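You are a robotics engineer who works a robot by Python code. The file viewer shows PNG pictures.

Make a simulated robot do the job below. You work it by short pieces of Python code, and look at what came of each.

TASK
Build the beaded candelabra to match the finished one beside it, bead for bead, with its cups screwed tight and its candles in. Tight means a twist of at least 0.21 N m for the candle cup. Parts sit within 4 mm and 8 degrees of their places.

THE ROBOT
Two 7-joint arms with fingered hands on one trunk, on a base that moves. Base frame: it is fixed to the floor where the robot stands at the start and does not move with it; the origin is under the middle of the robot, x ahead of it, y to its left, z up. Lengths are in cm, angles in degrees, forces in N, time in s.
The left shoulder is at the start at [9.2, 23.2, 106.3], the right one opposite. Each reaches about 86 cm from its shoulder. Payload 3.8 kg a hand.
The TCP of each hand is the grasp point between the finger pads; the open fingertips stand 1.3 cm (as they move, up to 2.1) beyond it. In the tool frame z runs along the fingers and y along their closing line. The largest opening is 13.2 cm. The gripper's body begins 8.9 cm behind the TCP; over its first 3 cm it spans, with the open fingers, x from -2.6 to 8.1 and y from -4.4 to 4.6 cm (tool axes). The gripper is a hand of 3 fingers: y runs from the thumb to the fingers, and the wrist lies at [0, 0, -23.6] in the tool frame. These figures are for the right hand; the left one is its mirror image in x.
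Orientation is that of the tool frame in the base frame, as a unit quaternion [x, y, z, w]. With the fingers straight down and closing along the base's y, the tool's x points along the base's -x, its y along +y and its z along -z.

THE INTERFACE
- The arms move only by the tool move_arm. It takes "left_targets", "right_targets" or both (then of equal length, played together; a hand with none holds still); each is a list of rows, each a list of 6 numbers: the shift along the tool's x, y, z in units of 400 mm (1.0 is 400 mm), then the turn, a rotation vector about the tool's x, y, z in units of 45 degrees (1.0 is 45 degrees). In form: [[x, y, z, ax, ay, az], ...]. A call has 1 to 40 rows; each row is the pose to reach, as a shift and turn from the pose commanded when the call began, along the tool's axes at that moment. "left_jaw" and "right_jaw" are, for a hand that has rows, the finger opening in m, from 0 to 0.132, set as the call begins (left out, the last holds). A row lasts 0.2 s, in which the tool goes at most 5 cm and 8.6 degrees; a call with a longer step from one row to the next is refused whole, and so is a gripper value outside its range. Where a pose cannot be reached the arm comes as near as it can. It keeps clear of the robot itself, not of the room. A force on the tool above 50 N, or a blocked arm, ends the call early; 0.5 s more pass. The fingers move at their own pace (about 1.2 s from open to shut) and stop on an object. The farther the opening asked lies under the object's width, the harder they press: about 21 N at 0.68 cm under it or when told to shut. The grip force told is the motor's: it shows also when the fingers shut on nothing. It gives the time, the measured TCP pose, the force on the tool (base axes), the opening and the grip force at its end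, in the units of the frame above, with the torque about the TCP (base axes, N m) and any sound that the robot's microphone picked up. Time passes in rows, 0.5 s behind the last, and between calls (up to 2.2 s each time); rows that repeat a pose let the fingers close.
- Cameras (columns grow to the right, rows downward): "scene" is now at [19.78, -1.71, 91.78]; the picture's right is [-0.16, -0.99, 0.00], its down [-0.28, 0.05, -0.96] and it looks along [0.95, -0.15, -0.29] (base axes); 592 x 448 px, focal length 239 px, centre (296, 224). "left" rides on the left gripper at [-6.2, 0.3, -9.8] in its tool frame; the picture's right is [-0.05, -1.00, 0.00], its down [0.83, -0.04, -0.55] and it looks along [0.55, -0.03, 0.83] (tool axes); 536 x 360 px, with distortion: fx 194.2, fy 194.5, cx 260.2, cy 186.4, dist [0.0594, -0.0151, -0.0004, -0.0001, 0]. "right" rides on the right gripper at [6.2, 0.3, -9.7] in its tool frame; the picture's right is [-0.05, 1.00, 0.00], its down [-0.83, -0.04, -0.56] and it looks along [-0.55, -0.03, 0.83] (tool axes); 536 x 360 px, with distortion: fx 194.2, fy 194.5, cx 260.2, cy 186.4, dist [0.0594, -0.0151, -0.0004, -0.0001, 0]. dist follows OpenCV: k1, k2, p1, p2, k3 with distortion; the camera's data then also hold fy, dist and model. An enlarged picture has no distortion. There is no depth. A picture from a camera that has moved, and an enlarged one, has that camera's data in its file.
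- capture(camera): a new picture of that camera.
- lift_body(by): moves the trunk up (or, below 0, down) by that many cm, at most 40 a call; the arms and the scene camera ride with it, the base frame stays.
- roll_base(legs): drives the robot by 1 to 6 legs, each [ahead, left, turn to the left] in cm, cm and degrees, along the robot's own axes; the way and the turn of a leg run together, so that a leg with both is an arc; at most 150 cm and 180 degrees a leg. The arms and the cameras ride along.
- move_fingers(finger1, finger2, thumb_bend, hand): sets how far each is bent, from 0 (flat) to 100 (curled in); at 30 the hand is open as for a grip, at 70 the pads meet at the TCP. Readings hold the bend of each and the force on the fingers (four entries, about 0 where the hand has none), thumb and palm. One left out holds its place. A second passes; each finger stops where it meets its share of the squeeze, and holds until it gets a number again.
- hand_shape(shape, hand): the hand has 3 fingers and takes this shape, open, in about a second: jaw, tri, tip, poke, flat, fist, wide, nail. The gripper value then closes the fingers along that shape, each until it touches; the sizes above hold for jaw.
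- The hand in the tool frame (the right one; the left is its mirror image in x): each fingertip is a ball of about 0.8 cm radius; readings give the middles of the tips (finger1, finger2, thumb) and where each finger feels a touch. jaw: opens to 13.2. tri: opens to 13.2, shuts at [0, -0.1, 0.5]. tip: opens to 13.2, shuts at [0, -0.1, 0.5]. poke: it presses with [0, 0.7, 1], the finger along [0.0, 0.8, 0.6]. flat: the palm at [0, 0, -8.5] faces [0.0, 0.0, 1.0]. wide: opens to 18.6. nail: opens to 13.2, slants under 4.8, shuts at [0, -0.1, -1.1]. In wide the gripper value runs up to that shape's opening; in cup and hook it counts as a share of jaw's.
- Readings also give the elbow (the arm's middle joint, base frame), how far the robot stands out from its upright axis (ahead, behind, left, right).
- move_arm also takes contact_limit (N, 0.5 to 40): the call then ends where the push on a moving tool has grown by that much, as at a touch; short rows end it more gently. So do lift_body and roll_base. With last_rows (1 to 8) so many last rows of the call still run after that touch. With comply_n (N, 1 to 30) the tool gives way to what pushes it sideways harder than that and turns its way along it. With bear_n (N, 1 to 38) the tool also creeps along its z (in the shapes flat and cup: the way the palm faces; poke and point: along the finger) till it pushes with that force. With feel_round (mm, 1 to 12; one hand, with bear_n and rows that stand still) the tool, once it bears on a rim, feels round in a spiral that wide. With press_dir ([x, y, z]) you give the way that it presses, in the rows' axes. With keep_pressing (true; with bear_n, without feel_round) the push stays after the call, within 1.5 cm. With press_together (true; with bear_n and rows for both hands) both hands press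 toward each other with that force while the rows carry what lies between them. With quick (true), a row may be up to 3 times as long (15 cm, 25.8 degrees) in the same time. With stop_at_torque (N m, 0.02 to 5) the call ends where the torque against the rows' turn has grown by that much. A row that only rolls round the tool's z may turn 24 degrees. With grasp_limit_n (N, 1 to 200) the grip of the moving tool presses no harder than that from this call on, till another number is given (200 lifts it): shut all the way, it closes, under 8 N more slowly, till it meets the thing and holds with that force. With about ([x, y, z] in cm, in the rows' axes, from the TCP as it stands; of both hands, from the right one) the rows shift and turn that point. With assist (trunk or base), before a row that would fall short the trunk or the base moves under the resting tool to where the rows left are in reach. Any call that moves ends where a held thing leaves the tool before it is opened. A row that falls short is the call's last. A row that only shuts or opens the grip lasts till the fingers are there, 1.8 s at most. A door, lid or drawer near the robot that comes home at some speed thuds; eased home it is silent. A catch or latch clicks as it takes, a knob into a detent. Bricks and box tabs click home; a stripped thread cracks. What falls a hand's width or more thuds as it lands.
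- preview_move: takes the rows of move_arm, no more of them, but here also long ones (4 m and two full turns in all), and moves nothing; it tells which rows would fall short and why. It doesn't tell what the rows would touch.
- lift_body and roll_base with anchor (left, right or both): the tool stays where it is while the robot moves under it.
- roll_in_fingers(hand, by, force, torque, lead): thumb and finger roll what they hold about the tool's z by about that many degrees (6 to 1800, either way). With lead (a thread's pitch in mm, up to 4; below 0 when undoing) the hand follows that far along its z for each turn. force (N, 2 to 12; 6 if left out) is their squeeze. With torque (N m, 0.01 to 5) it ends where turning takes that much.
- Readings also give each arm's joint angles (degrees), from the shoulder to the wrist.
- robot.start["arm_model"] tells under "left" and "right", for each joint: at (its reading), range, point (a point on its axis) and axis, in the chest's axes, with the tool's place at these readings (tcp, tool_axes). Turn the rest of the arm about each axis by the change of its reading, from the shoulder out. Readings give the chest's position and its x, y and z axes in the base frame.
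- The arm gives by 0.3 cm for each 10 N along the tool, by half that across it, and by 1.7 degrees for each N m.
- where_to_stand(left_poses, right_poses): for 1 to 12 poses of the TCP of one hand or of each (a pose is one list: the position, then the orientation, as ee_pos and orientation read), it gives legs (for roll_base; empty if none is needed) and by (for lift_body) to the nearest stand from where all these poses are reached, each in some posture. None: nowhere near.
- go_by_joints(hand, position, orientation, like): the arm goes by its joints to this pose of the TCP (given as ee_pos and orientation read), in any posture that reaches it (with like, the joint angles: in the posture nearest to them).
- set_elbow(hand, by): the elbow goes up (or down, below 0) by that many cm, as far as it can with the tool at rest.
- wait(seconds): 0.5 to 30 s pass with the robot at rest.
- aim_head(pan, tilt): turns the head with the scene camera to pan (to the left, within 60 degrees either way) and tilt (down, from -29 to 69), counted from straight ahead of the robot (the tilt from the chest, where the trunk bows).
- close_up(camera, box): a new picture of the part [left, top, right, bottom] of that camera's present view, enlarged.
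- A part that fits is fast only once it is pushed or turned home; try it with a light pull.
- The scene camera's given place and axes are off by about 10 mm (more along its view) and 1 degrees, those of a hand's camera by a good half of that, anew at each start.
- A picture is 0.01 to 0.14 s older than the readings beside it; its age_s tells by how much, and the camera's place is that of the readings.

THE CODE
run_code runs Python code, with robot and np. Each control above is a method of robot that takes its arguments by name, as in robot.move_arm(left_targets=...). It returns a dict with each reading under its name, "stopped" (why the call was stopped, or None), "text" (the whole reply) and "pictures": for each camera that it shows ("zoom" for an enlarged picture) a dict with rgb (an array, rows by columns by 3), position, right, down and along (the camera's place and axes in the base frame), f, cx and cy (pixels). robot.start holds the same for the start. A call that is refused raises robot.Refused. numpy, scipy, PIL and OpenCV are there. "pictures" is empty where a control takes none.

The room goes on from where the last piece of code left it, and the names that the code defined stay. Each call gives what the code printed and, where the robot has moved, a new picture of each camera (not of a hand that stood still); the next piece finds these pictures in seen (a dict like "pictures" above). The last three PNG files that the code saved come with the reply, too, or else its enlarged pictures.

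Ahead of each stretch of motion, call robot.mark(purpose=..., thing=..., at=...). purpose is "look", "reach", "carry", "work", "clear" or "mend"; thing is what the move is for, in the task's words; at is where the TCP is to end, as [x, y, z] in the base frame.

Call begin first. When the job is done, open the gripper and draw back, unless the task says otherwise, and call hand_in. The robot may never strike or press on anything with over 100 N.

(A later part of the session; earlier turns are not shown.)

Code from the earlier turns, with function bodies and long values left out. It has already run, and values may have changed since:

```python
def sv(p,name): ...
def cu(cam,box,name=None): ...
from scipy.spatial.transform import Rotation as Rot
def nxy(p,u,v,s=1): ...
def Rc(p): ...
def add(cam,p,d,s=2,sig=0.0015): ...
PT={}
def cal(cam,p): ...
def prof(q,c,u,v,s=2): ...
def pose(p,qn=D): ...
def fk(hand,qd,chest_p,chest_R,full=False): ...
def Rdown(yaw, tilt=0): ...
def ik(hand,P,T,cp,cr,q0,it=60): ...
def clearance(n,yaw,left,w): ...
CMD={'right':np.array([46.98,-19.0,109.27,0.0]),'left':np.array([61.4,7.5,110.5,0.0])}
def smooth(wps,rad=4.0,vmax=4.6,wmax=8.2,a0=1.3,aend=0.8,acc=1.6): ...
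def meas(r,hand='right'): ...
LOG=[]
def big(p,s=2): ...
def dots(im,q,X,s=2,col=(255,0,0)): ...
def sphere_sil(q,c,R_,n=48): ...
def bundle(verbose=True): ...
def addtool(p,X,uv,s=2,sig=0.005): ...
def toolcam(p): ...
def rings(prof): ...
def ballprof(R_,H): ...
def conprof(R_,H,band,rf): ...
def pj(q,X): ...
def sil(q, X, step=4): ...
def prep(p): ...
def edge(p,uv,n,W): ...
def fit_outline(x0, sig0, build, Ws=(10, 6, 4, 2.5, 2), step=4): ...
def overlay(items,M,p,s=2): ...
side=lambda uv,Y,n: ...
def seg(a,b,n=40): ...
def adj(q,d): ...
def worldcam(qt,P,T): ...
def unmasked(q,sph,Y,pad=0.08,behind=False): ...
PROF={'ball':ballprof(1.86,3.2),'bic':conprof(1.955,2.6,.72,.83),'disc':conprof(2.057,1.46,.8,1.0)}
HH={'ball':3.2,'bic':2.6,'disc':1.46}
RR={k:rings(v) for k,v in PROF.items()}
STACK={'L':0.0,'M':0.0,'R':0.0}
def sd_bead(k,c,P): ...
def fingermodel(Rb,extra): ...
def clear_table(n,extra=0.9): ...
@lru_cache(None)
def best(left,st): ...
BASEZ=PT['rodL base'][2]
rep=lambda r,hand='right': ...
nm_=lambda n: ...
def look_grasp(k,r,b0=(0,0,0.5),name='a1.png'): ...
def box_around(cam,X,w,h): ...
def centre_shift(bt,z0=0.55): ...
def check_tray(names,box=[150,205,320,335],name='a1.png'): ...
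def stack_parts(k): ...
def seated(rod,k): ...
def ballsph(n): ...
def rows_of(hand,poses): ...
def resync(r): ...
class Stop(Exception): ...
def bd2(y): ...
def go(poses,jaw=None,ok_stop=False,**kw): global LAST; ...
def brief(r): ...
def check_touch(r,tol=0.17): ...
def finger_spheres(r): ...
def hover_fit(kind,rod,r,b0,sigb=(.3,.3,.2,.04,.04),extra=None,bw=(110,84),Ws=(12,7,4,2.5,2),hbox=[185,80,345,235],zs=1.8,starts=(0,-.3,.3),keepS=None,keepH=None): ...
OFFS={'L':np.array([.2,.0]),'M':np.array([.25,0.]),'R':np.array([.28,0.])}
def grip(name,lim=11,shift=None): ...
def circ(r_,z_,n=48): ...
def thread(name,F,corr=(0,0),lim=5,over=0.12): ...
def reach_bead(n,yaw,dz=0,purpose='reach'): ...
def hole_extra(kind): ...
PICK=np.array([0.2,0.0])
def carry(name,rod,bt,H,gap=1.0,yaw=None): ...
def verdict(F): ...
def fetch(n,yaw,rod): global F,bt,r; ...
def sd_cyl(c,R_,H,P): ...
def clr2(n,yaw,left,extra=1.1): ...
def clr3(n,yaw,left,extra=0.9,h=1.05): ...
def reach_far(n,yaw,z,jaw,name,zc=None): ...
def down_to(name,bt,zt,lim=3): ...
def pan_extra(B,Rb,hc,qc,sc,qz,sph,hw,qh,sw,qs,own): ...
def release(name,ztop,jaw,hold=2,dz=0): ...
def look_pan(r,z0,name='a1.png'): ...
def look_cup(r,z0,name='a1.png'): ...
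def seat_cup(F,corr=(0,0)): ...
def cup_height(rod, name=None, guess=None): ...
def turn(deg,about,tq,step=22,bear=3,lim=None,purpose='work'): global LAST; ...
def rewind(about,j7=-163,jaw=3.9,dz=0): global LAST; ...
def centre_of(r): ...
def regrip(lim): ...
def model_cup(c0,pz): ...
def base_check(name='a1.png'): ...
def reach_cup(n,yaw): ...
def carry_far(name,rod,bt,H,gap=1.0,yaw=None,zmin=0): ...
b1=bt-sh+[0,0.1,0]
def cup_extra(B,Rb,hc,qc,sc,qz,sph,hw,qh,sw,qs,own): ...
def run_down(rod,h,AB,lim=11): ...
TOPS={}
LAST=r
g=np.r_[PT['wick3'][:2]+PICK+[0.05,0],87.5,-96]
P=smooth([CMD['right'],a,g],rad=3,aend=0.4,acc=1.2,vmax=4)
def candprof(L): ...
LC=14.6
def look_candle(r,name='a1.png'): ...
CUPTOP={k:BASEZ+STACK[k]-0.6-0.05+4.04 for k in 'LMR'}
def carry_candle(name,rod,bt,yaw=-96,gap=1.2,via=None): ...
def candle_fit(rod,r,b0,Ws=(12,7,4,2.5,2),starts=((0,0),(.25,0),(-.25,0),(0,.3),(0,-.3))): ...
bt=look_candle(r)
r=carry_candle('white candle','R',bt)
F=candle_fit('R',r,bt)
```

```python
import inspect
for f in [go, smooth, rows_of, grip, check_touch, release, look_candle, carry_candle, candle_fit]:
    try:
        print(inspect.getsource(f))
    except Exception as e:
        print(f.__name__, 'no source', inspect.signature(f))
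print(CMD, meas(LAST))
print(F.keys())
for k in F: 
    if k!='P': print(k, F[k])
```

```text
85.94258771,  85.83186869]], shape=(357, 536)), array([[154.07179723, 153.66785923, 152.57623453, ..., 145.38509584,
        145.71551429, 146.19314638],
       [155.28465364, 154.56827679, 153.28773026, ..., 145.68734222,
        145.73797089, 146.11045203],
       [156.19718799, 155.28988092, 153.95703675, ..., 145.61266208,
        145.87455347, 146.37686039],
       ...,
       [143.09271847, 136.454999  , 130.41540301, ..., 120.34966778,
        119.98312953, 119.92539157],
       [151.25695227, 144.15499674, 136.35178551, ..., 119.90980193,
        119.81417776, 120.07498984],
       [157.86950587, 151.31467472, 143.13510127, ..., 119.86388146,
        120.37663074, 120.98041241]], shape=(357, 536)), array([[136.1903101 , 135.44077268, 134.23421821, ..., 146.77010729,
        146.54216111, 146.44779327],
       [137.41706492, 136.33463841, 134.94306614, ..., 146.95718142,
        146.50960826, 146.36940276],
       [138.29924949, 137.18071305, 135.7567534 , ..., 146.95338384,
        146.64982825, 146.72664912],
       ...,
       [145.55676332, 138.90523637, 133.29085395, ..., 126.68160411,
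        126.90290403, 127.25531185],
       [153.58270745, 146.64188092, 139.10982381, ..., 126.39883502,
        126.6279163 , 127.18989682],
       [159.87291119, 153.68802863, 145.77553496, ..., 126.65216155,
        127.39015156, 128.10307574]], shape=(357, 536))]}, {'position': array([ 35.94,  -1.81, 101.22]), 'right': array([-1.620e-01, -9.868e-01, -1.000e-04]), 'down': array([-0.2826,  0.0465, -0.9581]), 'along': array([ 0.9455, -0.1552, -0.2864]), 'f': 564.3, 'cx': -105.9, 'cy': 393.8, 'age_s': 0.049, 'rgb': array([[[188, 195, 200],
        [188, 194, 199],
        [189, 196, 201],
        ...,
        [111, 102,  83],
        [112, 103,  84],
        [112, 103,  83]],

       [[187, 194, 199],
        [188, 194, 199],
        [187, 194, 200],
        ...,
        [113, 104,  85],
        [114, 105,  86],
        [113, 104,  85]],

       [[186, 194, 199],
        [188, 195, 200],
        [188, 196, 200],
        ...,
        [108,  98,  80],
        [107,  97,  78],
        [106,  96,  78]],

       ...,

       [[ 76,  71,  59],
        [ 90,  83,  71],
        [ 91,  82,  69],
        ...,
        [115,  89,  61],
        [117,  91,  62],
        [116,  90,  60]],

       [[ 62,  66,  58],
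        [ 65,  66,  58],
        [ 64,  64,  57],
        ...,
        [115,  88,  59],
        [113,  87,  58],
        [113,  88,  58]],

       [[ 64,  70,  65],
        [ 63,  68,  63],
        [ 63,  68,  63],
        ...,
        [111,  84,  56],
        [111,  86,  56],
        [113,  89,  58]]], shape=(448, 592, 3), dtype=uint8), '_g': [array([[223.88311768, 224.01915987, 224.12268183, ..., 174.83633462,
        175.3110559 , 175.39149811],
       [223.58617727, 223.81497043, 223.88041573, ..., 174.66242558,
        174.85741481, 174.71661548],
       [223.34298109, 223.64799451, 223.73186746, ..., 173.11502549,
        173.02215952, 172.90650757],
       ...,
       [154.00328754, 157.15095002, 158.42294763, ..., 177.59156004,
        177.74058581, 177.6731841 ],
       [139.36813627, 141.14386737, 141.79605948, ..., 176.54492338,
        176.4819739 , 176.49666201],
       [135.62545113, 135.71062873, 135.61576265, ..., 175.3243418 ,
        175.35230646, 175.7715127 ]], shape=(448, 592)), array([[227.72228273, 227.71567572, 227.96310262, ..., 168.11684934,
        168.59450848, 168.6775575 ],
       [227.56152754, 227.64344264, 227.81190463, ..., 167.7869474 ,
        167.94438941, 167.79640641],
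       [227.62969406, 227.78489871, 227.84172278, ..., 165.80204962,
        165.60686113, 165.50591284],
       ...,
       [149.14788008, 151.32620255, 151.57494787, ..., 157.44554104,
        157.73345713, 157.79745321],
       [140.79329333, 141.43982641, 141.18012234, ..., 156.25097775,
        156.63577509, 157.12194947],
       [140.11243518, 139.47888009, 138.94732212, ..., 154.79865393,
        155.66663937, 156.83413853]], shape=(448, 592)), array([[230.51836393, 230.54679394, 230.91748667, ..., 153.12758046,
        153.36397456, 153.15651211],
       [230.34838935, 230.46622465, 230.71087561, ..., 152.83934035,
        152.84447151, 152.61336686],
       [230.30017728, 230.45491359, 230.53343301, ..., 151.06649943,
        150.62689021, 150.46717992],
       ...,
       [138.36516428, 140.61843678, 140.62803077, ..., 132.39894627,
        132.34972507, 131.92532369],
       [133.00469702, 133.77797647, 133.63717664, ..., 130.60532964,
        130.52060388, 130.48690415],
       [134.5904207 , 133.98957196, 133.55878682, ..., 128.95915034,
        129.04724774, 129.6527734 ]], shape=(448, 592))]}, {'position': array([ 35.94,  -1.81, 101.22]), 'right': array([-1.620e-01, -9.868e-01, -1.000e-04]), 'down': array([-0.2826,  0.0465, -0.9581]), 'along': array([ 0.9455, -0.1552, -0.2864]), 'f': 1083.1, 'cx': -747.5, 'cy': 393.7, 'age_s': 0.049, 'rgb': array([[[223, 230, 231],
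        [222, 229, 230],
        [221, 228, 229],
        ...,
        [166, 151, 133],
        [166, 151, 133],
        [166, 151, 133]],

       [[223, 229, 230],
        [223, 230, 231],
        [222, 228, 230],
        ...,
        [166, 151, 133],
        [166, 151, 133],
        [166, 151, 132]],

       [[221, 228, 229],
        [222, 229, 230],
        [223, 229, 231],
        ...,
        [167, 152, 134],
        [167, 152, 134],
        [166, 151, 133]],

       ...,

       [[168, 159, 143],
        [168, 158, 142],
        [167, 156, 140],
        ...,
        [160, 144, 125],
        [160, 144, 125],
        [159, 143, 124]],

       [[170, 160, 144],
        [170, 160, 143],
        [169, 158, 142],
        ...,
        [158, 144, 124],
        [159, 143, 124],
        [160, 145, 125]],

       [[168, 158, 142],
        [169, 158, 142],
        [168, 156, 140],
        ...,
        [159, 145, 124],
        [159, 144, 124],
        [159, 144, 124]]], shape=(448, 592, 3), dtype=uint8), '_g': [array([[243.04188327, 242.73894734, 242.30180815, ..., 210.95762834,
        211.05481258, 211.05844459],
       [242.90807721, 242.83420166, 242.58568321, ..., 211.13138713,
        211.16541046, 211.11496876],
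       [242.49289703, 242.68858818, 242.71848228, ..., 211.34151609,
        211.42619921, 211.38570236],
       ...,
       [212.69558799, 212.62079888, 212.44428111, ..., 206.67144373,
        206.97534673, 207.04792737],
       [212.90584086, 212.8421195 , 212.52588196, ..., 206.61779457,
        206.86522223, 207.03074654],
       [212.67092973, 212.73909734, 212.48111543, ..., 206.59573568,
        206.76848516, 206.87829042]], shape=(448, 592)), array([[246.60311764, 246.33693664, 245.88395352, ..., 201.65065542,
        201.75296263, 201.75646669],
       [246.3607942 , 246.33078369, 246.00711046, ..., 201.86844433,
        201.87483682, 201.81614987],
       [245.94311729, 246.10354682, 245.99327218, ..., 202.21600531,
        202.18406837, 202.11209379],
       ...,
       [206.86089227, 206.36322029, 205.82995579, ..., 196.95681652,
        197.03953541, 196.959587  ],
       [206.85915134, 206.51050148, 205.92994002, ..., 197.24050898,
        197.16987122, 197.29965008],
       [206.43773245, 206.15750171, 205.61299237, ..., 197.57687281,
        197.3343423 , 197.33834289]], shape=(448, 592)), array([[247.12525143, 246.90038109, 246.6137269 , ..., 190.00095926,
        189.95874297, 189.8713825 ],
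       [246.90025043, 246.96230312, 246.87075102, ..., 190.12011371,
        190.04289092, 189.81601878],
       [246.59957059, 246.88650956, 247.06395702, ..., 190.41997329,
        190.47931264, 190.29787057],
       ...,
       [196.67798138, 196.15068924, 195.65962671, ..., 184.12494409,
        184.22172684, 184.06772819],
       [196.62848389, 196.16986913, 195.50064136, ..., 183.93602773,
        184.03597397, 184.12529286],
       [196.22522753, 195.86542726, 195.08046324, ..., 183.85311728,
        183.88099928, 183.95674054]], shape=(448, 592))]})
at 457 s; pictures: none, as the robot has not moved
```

```python
print(CMD, meas(LAST))
print(F.keys())
for k in F: 
    s=str(F[k])
    if len(s)<300: print(k, s)
print({k:v for k,v in LAST.items() if k not in('pictures','text')})
```

```text
{'right': array([ 60.6082135 , -39.78378666, 106.00472647, -96.        ]), 'left': array([ 48.,  46., 103.,  60.])} (array([ 60.11      , -40.07      , 106.08      , -96.48550596]), array([[ 0.11294185,  0.99359152,  0.00447564],
       [ 0.99359152, -0.11295985,  0.00399568],
       [ 0.00447564,  0.00399568, -0.999982  ]]))
dict_keys(['x', 'P', 'T', 'B', 'Rb', 'd', 'dc', 'rod', 'L', 'pics'])
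P [ 60.09149258 -39.8115696  106.2487414 ]
T [[ 0.11300275  0.99359039  0.00291934]
 [ 0.99357906 -0.11301696  0.00527449]
 [ 0.00557062  0.00230457 -0.99998183]]
B [ 60.17052492 -39.80223674 105.16872035]
Rb [[-0.11301694  0.99356764  0.00710759]
 [-0.99351633 -0.11291643 -0.01323531]
 [-0.01234761 -0.00855732  0.99988715]]
d [ 0.16711748 -0.22262812 -1.10728088]
dc [ 0.11288973 -0.12164862 -8.73597135]
rod R
L 14.929551480434451
{'stopped': None, 't': 457.4, 'left_ee_pos': [48.0, 45.89, 108.85], 'left_orientation': [-0.5, 0.866, -0.001, 0.001], 'left_force': [-0.3, -0.4, 0.3], 'left_torque': [0.0, -0.01, -0.02], 'left_width': 13.2, 'left_gripper_force': 0.0, 'left_shape': 'jaw', 'left_bend': [30.0, 30.0, 30.0], 'left_finger forces': [0.1, 0.0, 0.1, 0.0, 0.1, 0.0], 'left_fingertips': [[-1.29, 7.39, 0.47], [1.27, 7.4, 0.49], [0.01, -7.44, 0.36]], 'left_joint angles': [73.9, 125.5, -42.0, 112.1, -58.9, 94.9, -12.7], 'left_elbow': [18.97, 52.32, 128.43], 'right_ee_pos': [60.11, -40.07, 106.08], 'right_orientation': [0.746, 0.666, 0.003, 0.0], 'right_force': [-0.5, 0.8, -0.5], 'right_torque': [0.0, 0.0, -0.02], 'right_width': 1.01, 'right_gripper_force': 11.5, 'right_shape': 'jaw', 'right_bend': [69.0, 68.0, 66.0], 'right_finger forces': [4.5, 6.6, 0.0, 0.1, 10.2, 0.1], 'right_fingertips': [[1.25, 0.95, 0.49], [-1.18, 1.07, 0.47], [0.0, -1.52, 0.38]], 'right_touch': [[0.69, 0.58, 0.45], [-0.85, 0.68, 0.54], [-0.13, -0.91, 0.35]], 'right_joint angles': [84.9, 91.2, -41.2, 98.1, 102.5, -108.3, 38.5], 'right_elbow': [34.83, -52.66, 119.52], "right joints allow a turn about the tool's z of": [130.0, -210.0], 'trunk travel left (down, up)': [-42.5, 5.7], 'robot x, y, heading': [15.03, 0.02, -0.2], 'stands out': [50.9, 28.0, 59.8, 59.0], 'chest position': [17.07, 0.02, 113.27], 'chest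 axes': [[0.9438, -0.0036, -0.3305], [0.0038, 1.0, 0.0], [0.3305, -0.0013, 0.9438]], 'head pan, tilt': [-9.1, 16.7]}
at 457 s; pictures: none, as the robot has not moved
```

```python
c=CMD['right'].copy()
a=c+[0.15,-0.19,-0.6,0]; e=a.copy(); e[2]=102.3
P=np.vstack([c+[0.09,-0.11,-0.25,0],a]+[np.r_[a[:2],z,a[3]] for z in np.arange(105.05,102.29,-0.3)])
robot.mark(purpose='carry',thing='white candle into the right cup',at=list(e[:3]))
r=go(P,contact_limit=5,ok_stop=True)
print(r['stopped'],CMD['right'],r['right_ee_pos'],r['right_force'],r['right_torque'],r['right_touch'],r['right_finger forces'])
print(r['text'][:400])
cu('scene',box_around('scene',np.r_[PT['rodR top'][:2],102],250,190),'a1.png'); None
```

```text
t 460.1 pos [ 60.18 -40.36 102.68 -96.49] err [-0.58 -0.39  0.33 -0.49] F [-0.1, 0.2, 2.0] Tq [-0.01, 0.0, -0.04] w 0.99 gf 12.4 ff [4.9, 7.7, 0.1, 0.0, 11.4, 0.1] 
None [ 60.7582135  -39.97378666 102.35       -96.        ] [60.18, -40.36, 102.68] [-0.1, 0.2, 2.0] [-0.01, 0.0, -0.04] [[0.66, 0.61, 0.52], [-0.77, 0.68, 0.5], [-0.06, -0.91, 0.44]] [4.9, 7.7, 0.1, 0.0, 11.4, 0.1]
t: 460.1
left_ee_pos: [48.03, 45.89, 108.9]
left_orientation: [-0.5, 0.866, -0.001, 0.001]
left_force: [0.0, 0.1, -0.3]
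left_torque: [-0.02, 0.03, 0.0]
left_width: 13.2
left_gripper_force: 0.0
left_shape: jaw
left_bend: [30.0, 30.0, 30.0]
left_finger forces: [0.0, 0.0, 0.0, 0.0, 0.0, 0.0]
left_fingertips: [[-1.29, 7.39, 0.47], [1.27, 7.4, 0.49], [0.01, -7.44, 0.36]]
left_joint angles: [74.0, 125.6
at 460 s; pictures: scene, right, a1.png
```

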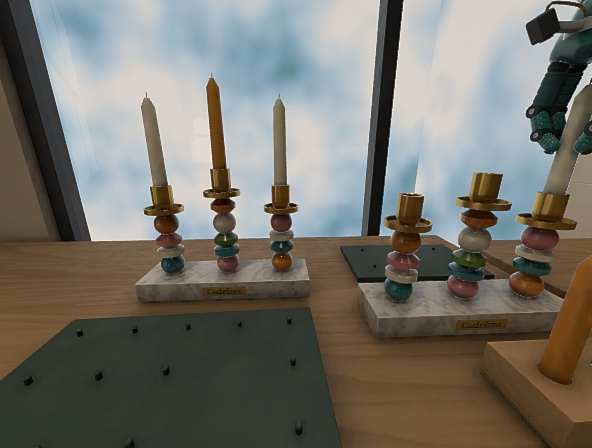

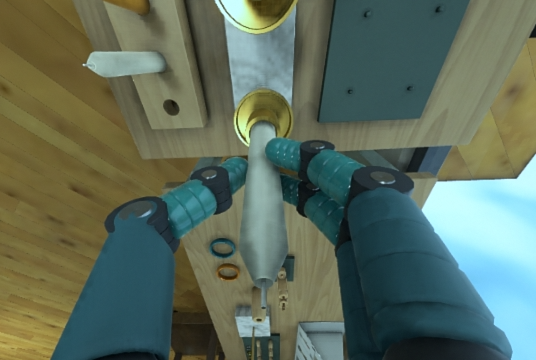

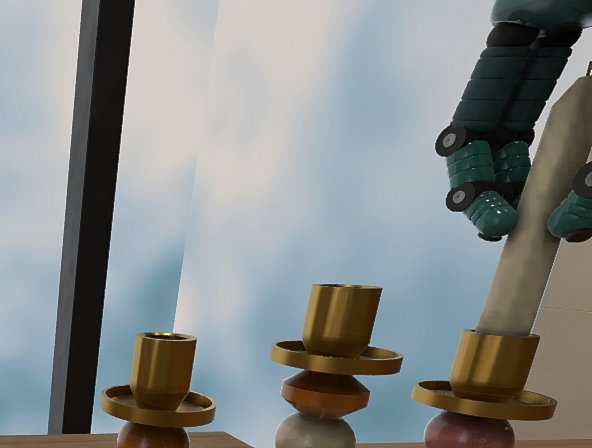

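```python
c=CMD['right'].copy()
P=np.vstack([c-[0,0,d_,0] for d_ in (0.12,0.24,0.36,0.48,0.6)])
robot.mark(purpose='work',thing='white candle, pressed home in the right cup',at=list(P[-1][:3]))
r=go(P,contact_limit=6,ok_stop=True)
print(r['stopped'],CMD['right'],r['right_ee_pos'],r['right_force'],r['right_torque'],r['right_touch'],r['right_finger forces'])
print([l for l in r['text'].split('\n') if 'sound' in l.lower() or 'click' in l.lower()])
F2=candle_fit('R',r,F['x'][12:15],starts=((0,0),(.25,0)))
print('top z',F2['B'][2]+LC/2, TOPS)
```

```text
t 461.3 pos [ 60.28 -40.17 102.65 -96.49] err [-0.48 -0.2   0.16 -0.49] F [0.6, 0.3, 1.1] Tq [0.01, -0.03, 0.02] w 1.03 gf 11.5 ff [5.0, 8.5, 0.0, 0.0, 12.2, 0.0] ["stopped in row 4 (right hand): the force on the tool changed by as much as was asked; the commanded pose now lies on the row's line, as far along as the tool got"]
stopped in row 4 (right hand): the force on the tool changed by as much as was asked; the commanded pose now lies on the row's line, as far along as the tool got [ 60.7582135  -39.97378666 102.485      -96.        ] [60.28, -40.17, 102.65] [0.6, 0.3, 1.1] [0.01, -0.03, 0.02] [[0.75, 0.6, 0.51], [-0.76, 0.7, 0.54], [-0.04, -0.87, 0.42]] [5.0, 8.5, 0.0, 0.0, 12.2, 0.0]
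[]
cmd-true [ 0.65 -0.07 -0.31] true-read [-0.17  0.27  0.14] cup [ 0.02 -0.01] in tool [0.01 0.06 1.01] len 14.42 tilt [-0.4 -0.4] [104, 101, 92, 55, 52, 70, 88, 0, 16, 16, 0] [0.2, 0.2, 0.3, 0.2, 1.8, 0.3, 0.2, 0.6, 0.4]
foot->mouth [ 0.07 -0.06  1.77] centre->mouth [ 0.12 -0.01 -5.35]
top z 109.08475729010446 {'R': np.float64(109.01348526977738), 'M': np.float64(111.66427210389229), 'L': np.float64(109.07225151267072)}
at 461 s; pictures: scene, a2.png
```

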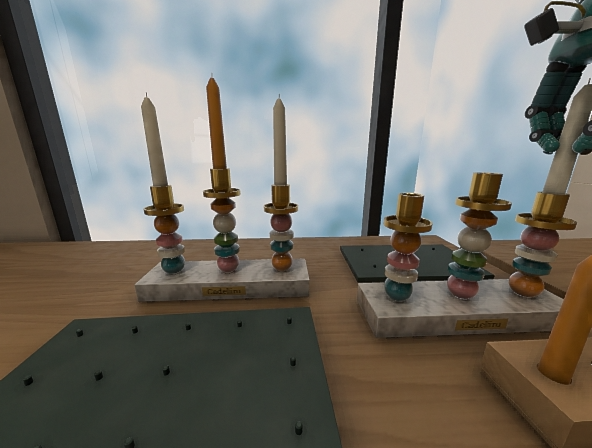

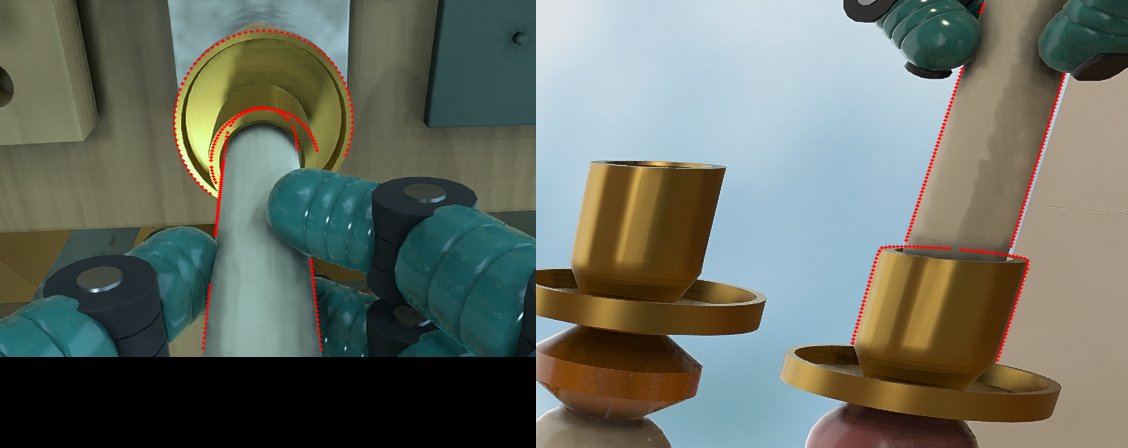

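```python
c=CMD['right'].copy()
g=np.r_[PT['wick'][:2]+PICK+[0.05,0],87.5,-96]
top=c.copy(); top[2]=112.3
P1=np.vstack([[c]*2,smooth([c,top],a0=1.0,aend=2.0)])
P2=smooth([top,np.r_[54.5,-36.0,112.3,-96],np.r_[g[:2],102,-96],g],rad=[3,3],a0=2.0,aend=0.5,acc=0.9,vmax=4)
t_=robot.preview_move(right_targets=rows_of('right',np.vstack([P1,P2])))['text']; print(t_[:500]); print(len(P1),len(P2)); print(P2.round(1))
assert 'every row is in reach' in t_
r=release('white candle in the right cup',112.3,3.9)
robot.mark(purpose='reach',thing='orange candle',at=list(g[:3]))
r=go(P2)
bt=look_candle(r)
```

```text
every row is in reach
right fingertips at the last pose, as now bent (base frame): [[49.2, -26.9, 87.1], [49.1, -29.3, 87.1], [46.6, -27.8, 87.2]]
7 12
[[ 59.1 -38.9 112.3 -96. ]
 [ 56.7 -37.4 112.3 -96. ]
 [ 54.  -35.1 111.1 -96. ]
 [ 52.2 -32.9 108.4 -96. ]
 [ 50.5 -30.7 105.6 -96. ]
 [ 49.  -28.6 102.6 -96. ]
 [ 48.4 -27.8  98.8 -96. ]
 [ 48.4 -27.8  94.8 -96. ]
 [ 48.4 -27.8  91.7 -96. ]
 [ 48.4 -27.8  89.4 -96. ]
 [ 48.4 -27.8  88.  -96. ]
 [ 48.4 -27.8  87.5 -96. ]]
t 464.0 pos [ 60.32 -40.29 112.27 -96.65] err [-0.44 -0.32 -0.03 -0.65] F [-0.7, -0.1, 0.9] Tq [0.0, -0.01, -0.04] w 3.84 gf 0.0 ff [0.1, 0.0, 0.0, 0.1, 0.0, 0.0] 
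t 466.6 pos [ 48.27 -27.87  87.4  -96.49] err [-0.17 -0.04 -0.1  -0.49] F [0.7, 0.8, -0.1] Tq [-0.02, -0.01, 0.02] w 3.85 gf 0.1 ff [0.0, 0.0, 0.0, 0.1, 0.0, 0.0] 
in tool [-0.18  0.04  0.96] z0 0.9 tilt [-0.4 -0.2] 147 0.2
at 467 s; pictures: scene, right, a1.png
```

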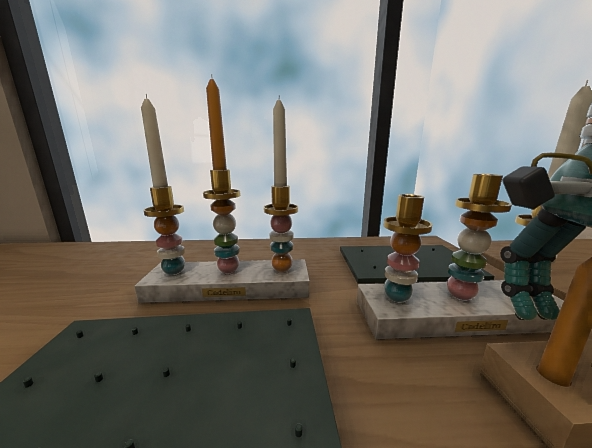

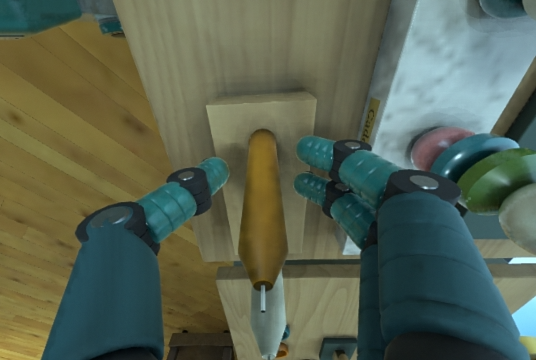

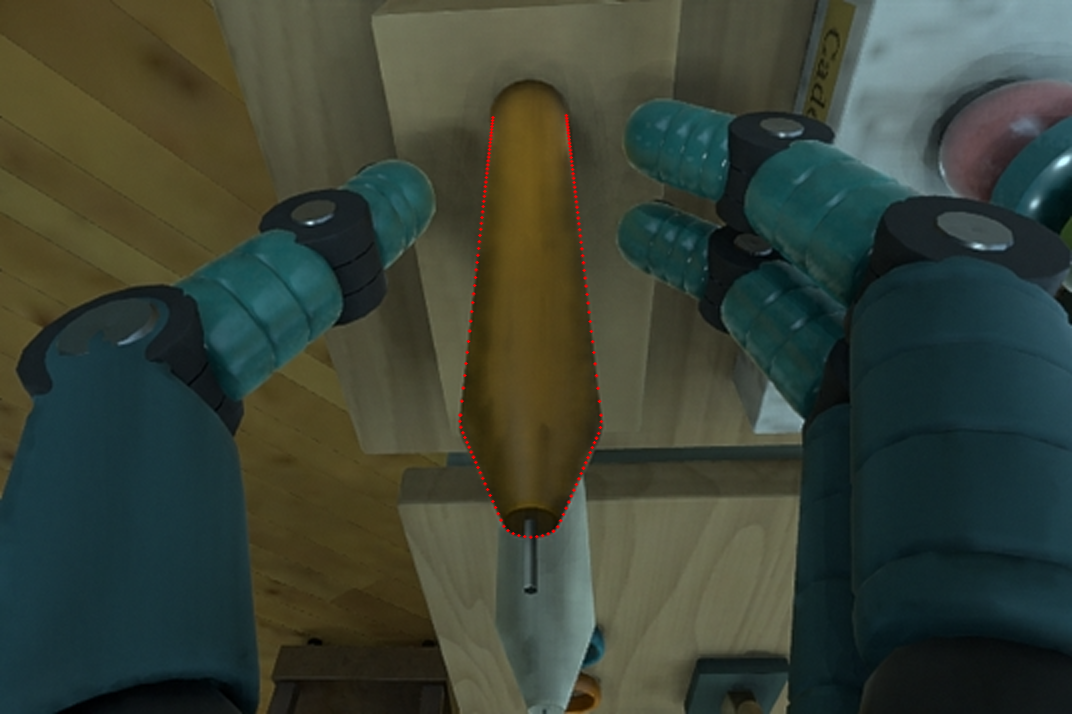

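```python
robot.mark(purpose='reach',thing='orange candle',at=list(CMD['right'][:3]))
c=CMD['right'].copy(); c[:3]+=Rdown(c[3])@np.array([-0.15,0,0])
r=go([c]*6,jaw=0,grasp_limit_n=12)
print(r['right_fingertips'],r.get('right_touch'),r['right_finger forces'])
bt=look_candle(r)
```

```text
t 468.3 pos [ 48.09 -28.04  87.54 -96.49] err [-0.34 -0.06  0.04 -0.49] F [1.0, 0.5, -0.6] Tq [0.02, -0.01, 0.0] w 1.11 gf 8.2 ff [1.5, 1.9, 0.0, 0.1, 3.7, 0.0] 
[[1.23, 1.51, 0.46], [-1.17, 1.45, 0.56], [0.04, -1.41, 0.41]] [[0.71, 1.05, 0.54], [-0.72, 1.02, 0.52], [0.08, -0.55, 0.48]] [1.5, 1.9, 0.0, 0.1, 3.7, 0.0]
in tool [0.1  0.28 1.04] z0 1.04 tilt [-0.2  1.8] 115 0.2
at 468 s; pictures: scene, right, a1.png
```

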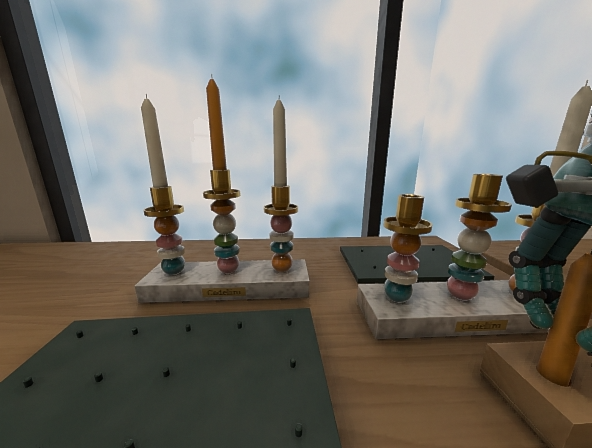

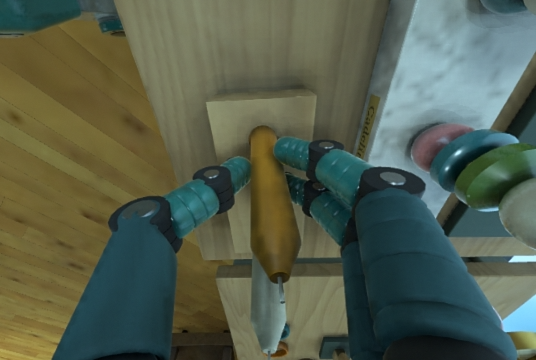

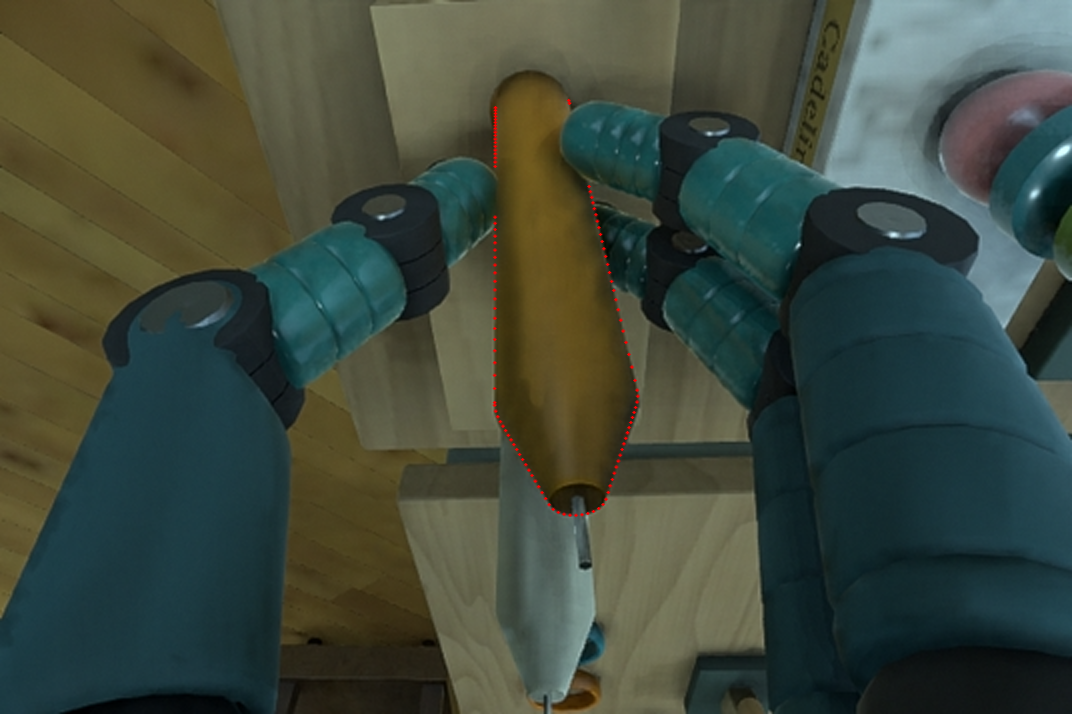

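```python
q=robot.capture(camera='right'); print(q.keys()); print(q['text'][:600])
bt2=look_candle(r)
```

```text
dict_keys(['stopped', 'text', 'taken', 'pictures'])
taken
in tool [0.1  0.28 1.04] z0 1.04 tilt [-0.2  1.8] 115 0.21
at 468 s; pictures: a1.png
```

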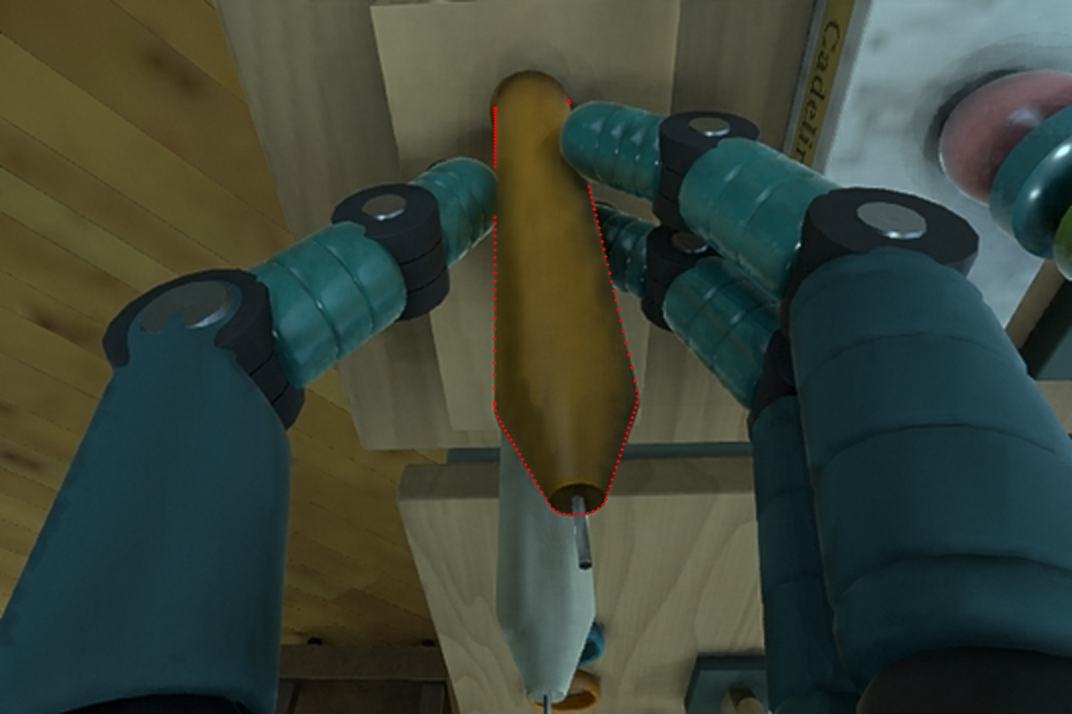

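```python
OFFS['M']=np.array([0.55,0.0]); bt=np.array([0.03,0.12,1.04])
r=go([CMD['right'].copy()]); print(r['right_touch']); check_touch(r,0.3)
r=carry_candle('orange candle to the middle cup','M',bt,gap=1.4)
print(r['right_touch'],r['right_joint angles'])
F=candle_fit('M',r,bt)
```

```text
t 468.7 pos [ 48.08 -28.04  87.54 -96.49] err [-0.35 -0.06  0.04 -0.49] F [0.6, 0.1, 0.1] Tq [-0.02, -0.03, 0.01] w 0.96 gf 8.0 ff [3.5, 4.4, 0.1, 0.0, 8.2, 0.0] 
[[0.62, 1.05, 0.45], [-0.71, 0.88, 0.48], [0.12, -0.62, 0.45]]
t 471.8 pos [ 61.44 -30.71 108.73 -96.49] err [-0.35 -0.21 -0.04 -0.49] F [-0.6, -0.9, 0.3] Tq [-0.06, 0.02, -0.01] w 0.95 gf 11.8 ff [5.4, 5.8, 0.1, 0.0, 10.5, 0.1] 
[[0.84, 0.94, 0.49], [-0.66, 0.88, 0.5], [0.16, -0.6, 0.36]] [105.2, 82.7, -59.1, 100.2, 107.2, -106.6, 52.0]
cmd-true [0.46 0.03 0.  ] true-read [-0.11  0.18  0.04] cup [-0.03 -0.03] in tool [0.12 0.33 1.01] len 14.88 tilt [ 1.9 -1.8] [119, 133, 100, 105, 55, 80, 87, 0, 20, 16, 0] [0.3, 0.3, 0.3, 0.1, 0.2, 0.7, 0.5, 0.1, 0.6]
foot->mouth [-0.09 -0.32 -1.16] centre->mouth [-0.34 -0.08 -8.73]
at 472 s; pictures: scene, right, a2.png
```

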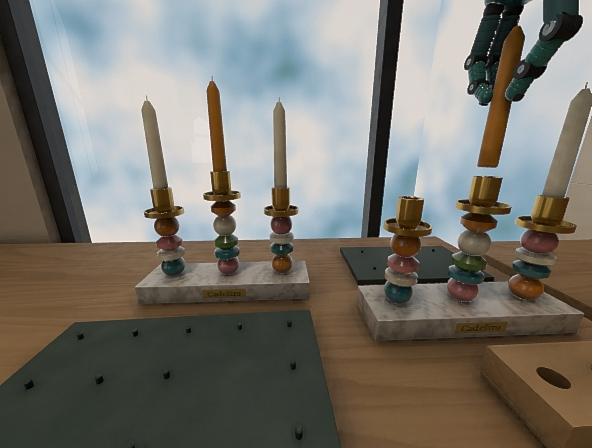

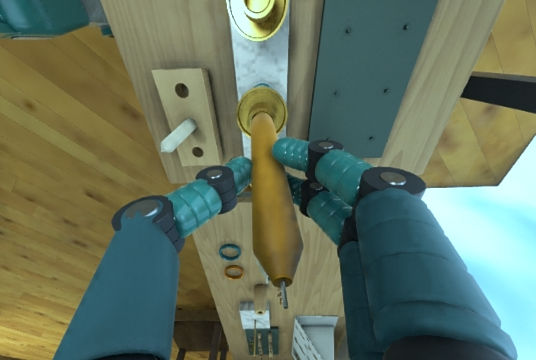

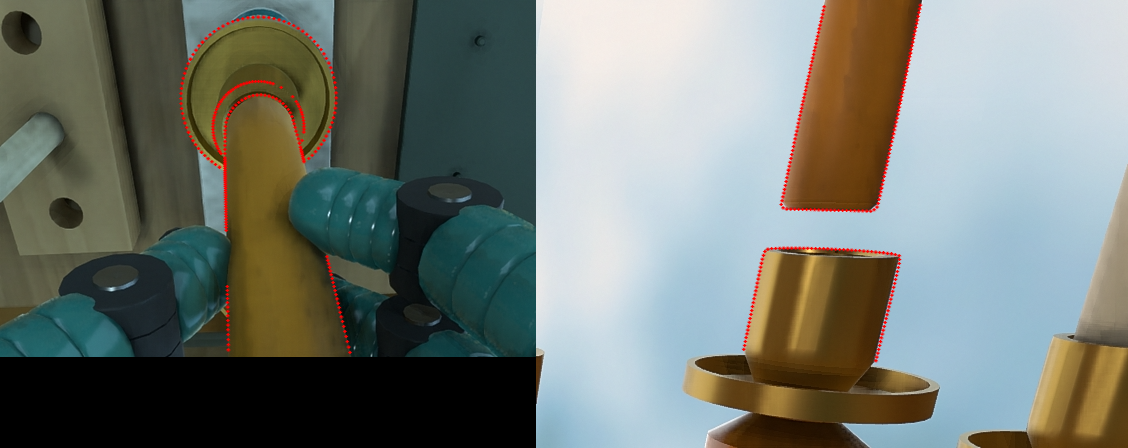

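```python
c=CMD['right'].copy(); f_=F['d'][:2]*[1,0.92]; m_=F['dc'][:2]*0.9
P=[c+np.r_[f_*0.6,-0.25,0],c+np.r_[f_,-0.6,0]]
for dz in np.arange(0.9,4.05,0.3):
    s=np.clip((dz-1.8)/1.0,0,1); P.append(c+np.r_[f_*(1-s)+m_*s,-dz,0])
P=np.array(P); print(P[-1])
robot.mark(purpose='carry',thing='orange candle into the middle cup',at=list(P[-1][:3]))
r=go(P,contact_limit=6,ok_stop=True)
print(r['stopped'],CMD['right'],r['right_ee_pos'],r['right_force'],r['right_torque'],r['right_touch'],r['right_finger forces'])
F2=candle_fit('M',r,F['x'][12:15],starts=((0,0),(.25,0)))
print('top z',F2['B'][2]+LC/2, TOPS)
```

```text
[ 61.48048393 -30.57372404 104.872749   -96.        ]
t 474.7 pos [ 61.14 -30.79 105.24 -96.49] err [-0.34 -0.22  0.37 -0.49] F [1.0, 0.8, 3.7] Tq [0.0, -0.04, -0.01] w 0.95 gf 12.0 ff [5.8, 6.2, 0.0, 0.0, 11.1, 0.0] 
None [ 61.48048393 -30.57372404 104.872749   -96.        ] [61.14, -30.79, 105.24] [1.0, 0.8, 3.7] [0.0, -0.04, -0.01] [[0.82, 1.08, 0.36], [-0.65, 0.85, 0.51], [0.18, -0.6, 0.4]] [5.8, 6.2, 0.0, 0.0, 11.1, 0.0]
cmd-true [ 0.58 -0.1  -0.62] true-read [-0.24  0.32  0.25] cup [ 0.05 -0.03] in tool [0.1  0.33 0.95] len 13.59 tilt [ 0.5 -0.6] [108, 105, 95, 67, 26, 55, 88, 0, 17, 15, 0] [0.3, 0.1, 0.3, 0.2, 2.1, 1.0, 1.1, 0.8, 0.4]
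foot->mouth [ 0.22 -0.18  0.78] centre->mouth [ 0.16 -0.11 -5.52]
top z 111.84870301408787 {'R': np.float64(109.01348526977738), 'M': np.float64(111.66427210389229), 'L': np.float64(109.07225151267072)}
at 475 s; pictures: scene, right, a2.png
```

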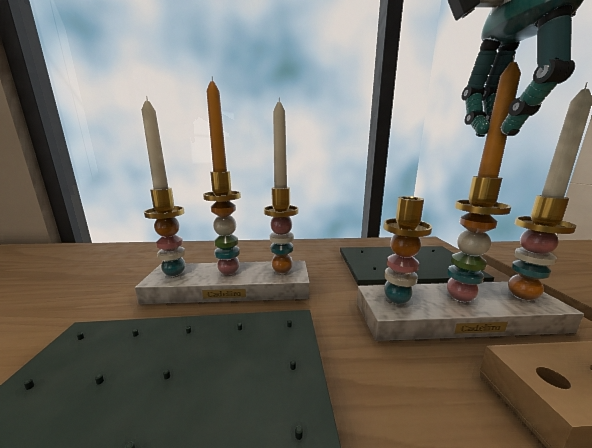

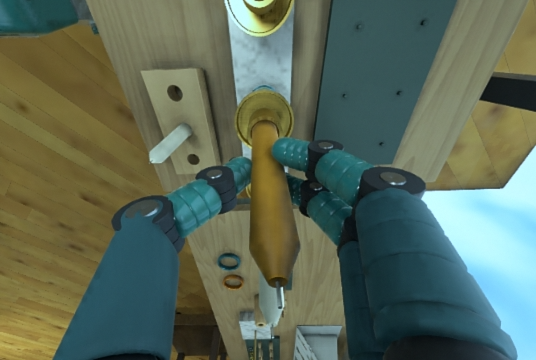

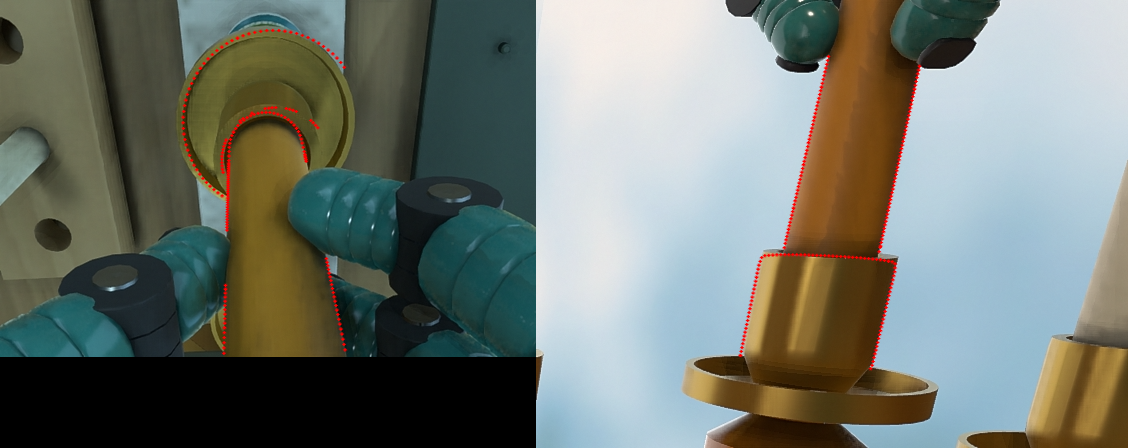

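```python
c=CMD['right'].copy()
g=np.r_[PT['wick2'][:2]+PICK+[0.1,-0.05],87.5,-96]
top=c+[0,0,0.3,0]; c1=top.copy(); top[2]=114.7
P1=np.vstack([[c1]*2,smooth([c1,top],a0=1.0,aend=2.0)])
P2=smooth([top,np.r_[55.0,-31.8,114.7,-96],np.r_[g[:2],103,-96],g],rad=[3,3],a0=2.0,aend=0.5,acc=0.9,vmax=4)
t_=robot.preview_move(right_targets=rows_of('right',np.vstack([P1,P2])))['text']; print(t_[:500]); print(len(P1),len(P2)); print(P2.round(1))
assert 'every row is in reach' in t_
r=release('orange candle in the middle cup',114.7,3.9,dz=0.3)
robot.mark(purpose='reach',thing='second white candle',at=list(g[:3]))
r=go(P2)
bt=look_candle(r)
```

```text
every row is in reach
right fingertips at the last pose, as now bent (base frame): [[49.0, -32.4, 87.2], [48.6, -34.8, 87.0], [46.3, -33.3, 87.2]]
7 12
[[ 59.6 -30.9 114.7 -96. ]
 [ 56.8 -31.5 114.6 -96. ]
 [ 53.8 -32.1 112.7 -96. ]
 [ 51.8 -32.5 109.4 -96. ]
 [ 49.7 -33.  106.  -96. ]
 [ 48.2 -33.3 102.5 -96. ]
 [ 47.9 -33.4  98.6 -96. ]
 [ 47.9 -33.4  94.7 -96. ]
 [ 47.9 -33.4  91.6 -96. ]
 [ 47.9 -33.4  89.4 -96. ]
 [ 47.9 -33.4  88.  -96. ]
 [ 47.9 -33.4  87.5 -96. ]]
t 476.7 pos [ 60.84 -30.83 114.75 -96.49] err [-0.64 -0.26  0.05 -0.49] F [0.4, 0.5, -0.6] Tq [-0.01, 0.01, 0.0] w 3.77 gf 0.1 ff [0.1, 0.1, 0.0, 0.1, 0.0, 0.0] 
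t 479.6 pos [ 47.42 -33.33  87.47 -96.49] err [-0.47  0.02 -0.03 -0.49] F [1.0, 0.7, 0.0] Tq [0.01, -0.01, 0.0] w 3.77 gf 0.0 ff [0.0, 0.0, 0.0, 0.0, 0.0, 0.0] 
in tool [-0.09  0.17  1.06] z0 0.97 tilt [-0.9 -0.1] 142 0.16
at 480 s; pictures: scene, right, a1.png
```

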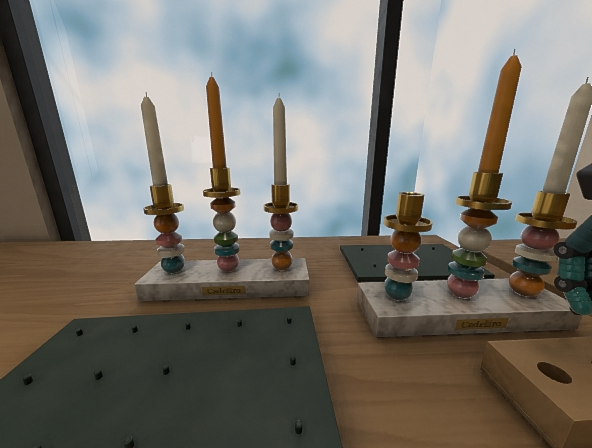

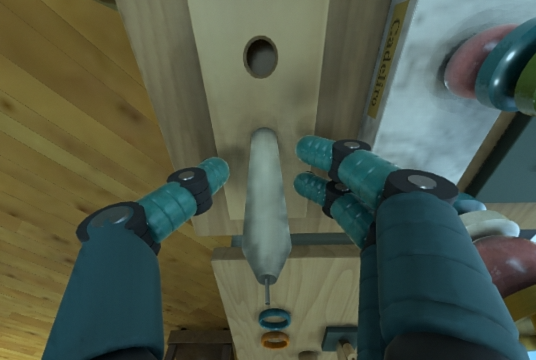

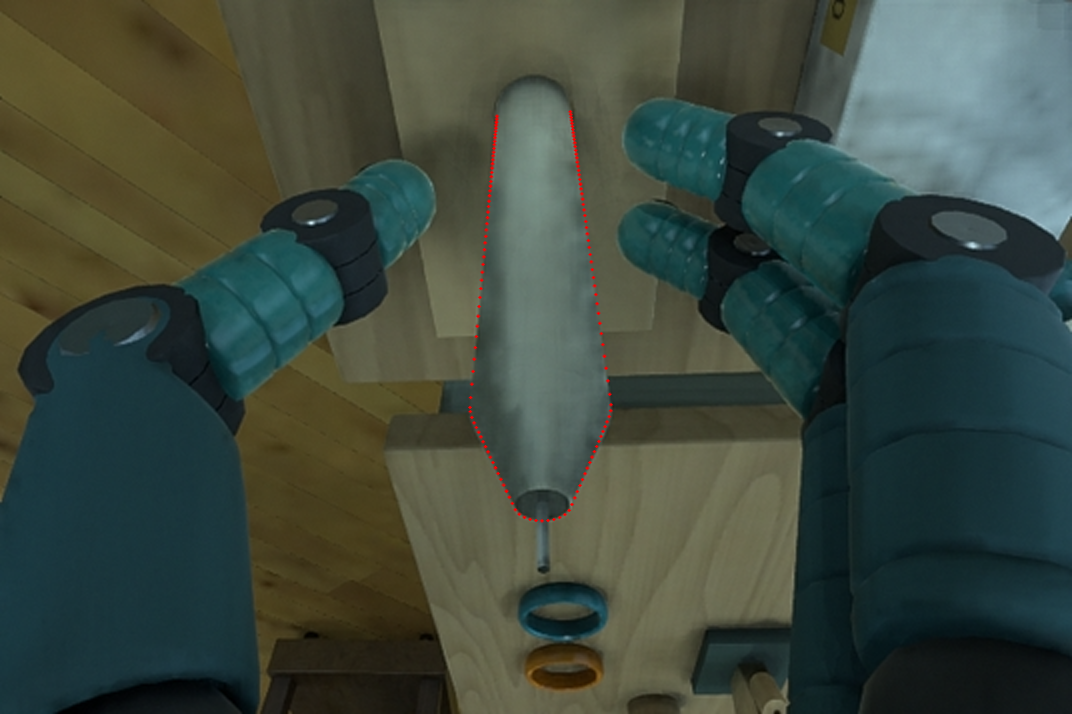

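```python
robot.mark(purpose='reach',thing='second white candle',at=list(CMD['right'][:3]))
c=CMD['right'].copy(); c[:3]+=Rdown(c[3])@np.array([-0.05,0.15,0])
r=go([c]*8,jaw=0,grasp_limit_n=12)
print(r['right_fingertips'],r.get('right_touch'),r['right_finger forces']); check_touch(r,0.3)
bt=look_candle(r)
OFFS['L']=np.array([0.48,-0.1])
zc=CUPTOP['L']+1.4+LC/2+bt[2]+1.8
r=carry_candle('second white candle to the left cup','L',bt,gap=1.4,via=[np.r_[51.0,-23.0,zc,-96]])
print(r['right_touch'],r['right_joint angles'])
F=candle_fit('L',r,bt)
```

```text
t 481.5 pos [ 47.71 -33.46  87.45 -96.49] err [-0.33 -0.04 -0.05 -0.49] F [0.0, 0.1, -0.2] Tq [-0.03, 0.0, 0.01] w 0.93 gf 7.8 ff [3.3, 4.5, 0.1, 0.1, 8.0, 0.0] 
[[1.25, 1.22, 0.46], [-1.23, 1.52, 0.49], [-0.05, -1.35, 0.39]] [[0.74, 0.79, 0.52], [-0.76, 0.99, 0.5], [-0.18, -0.57, 0.35]] [3.3, 4.5, 0.1, 0.1, 8.0, 0.0]
in tool [-0.08  0.3   0.97] z0 0.95 tilt [-0.2  2.1] 113 0.24
t 484.6 pos [ 62.27 -21.49 106.5  -96.49] err [-0.37 -0.42  0.39 -0.49] F [-0.3, -0.6, -0.6] Tq [0.01, 0.02, 0.0] w 0.9 gf 11.8 ff [5.3, 6.2, 0.1, 0.0, 10.8, 0.0] 
[[0.75, 0.76, 0.5], [-0.84, 0.98, 0.47], [-0.12, -0.61, 0.37]] [115.4, 72.7, -72.5, 102.1, 109.1, -98.2, 63.3]
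cmd-true [ 0.41  0.13 -0.35] true-read [-0.04  0.3  -0.04] cup [-0.05  0.06] in tool [-0.1   0.33  0.97] len 14.84 tilt [ 2.2 -0.9] [104, 124, 95, 93, 65, 81, 82, 59, 18, 11, 0] [0.2, 0.3, 0.2, 0.2, 0.3, 0.4, 0.5, 0.2, 0.1, 0.6]
foot->mouth [ 0.15  0.18 -1.53] centre->mouth [-0.14  0.3  -9.06]
at 485 s; pictures: scene, right, a1.png, a2.png
```

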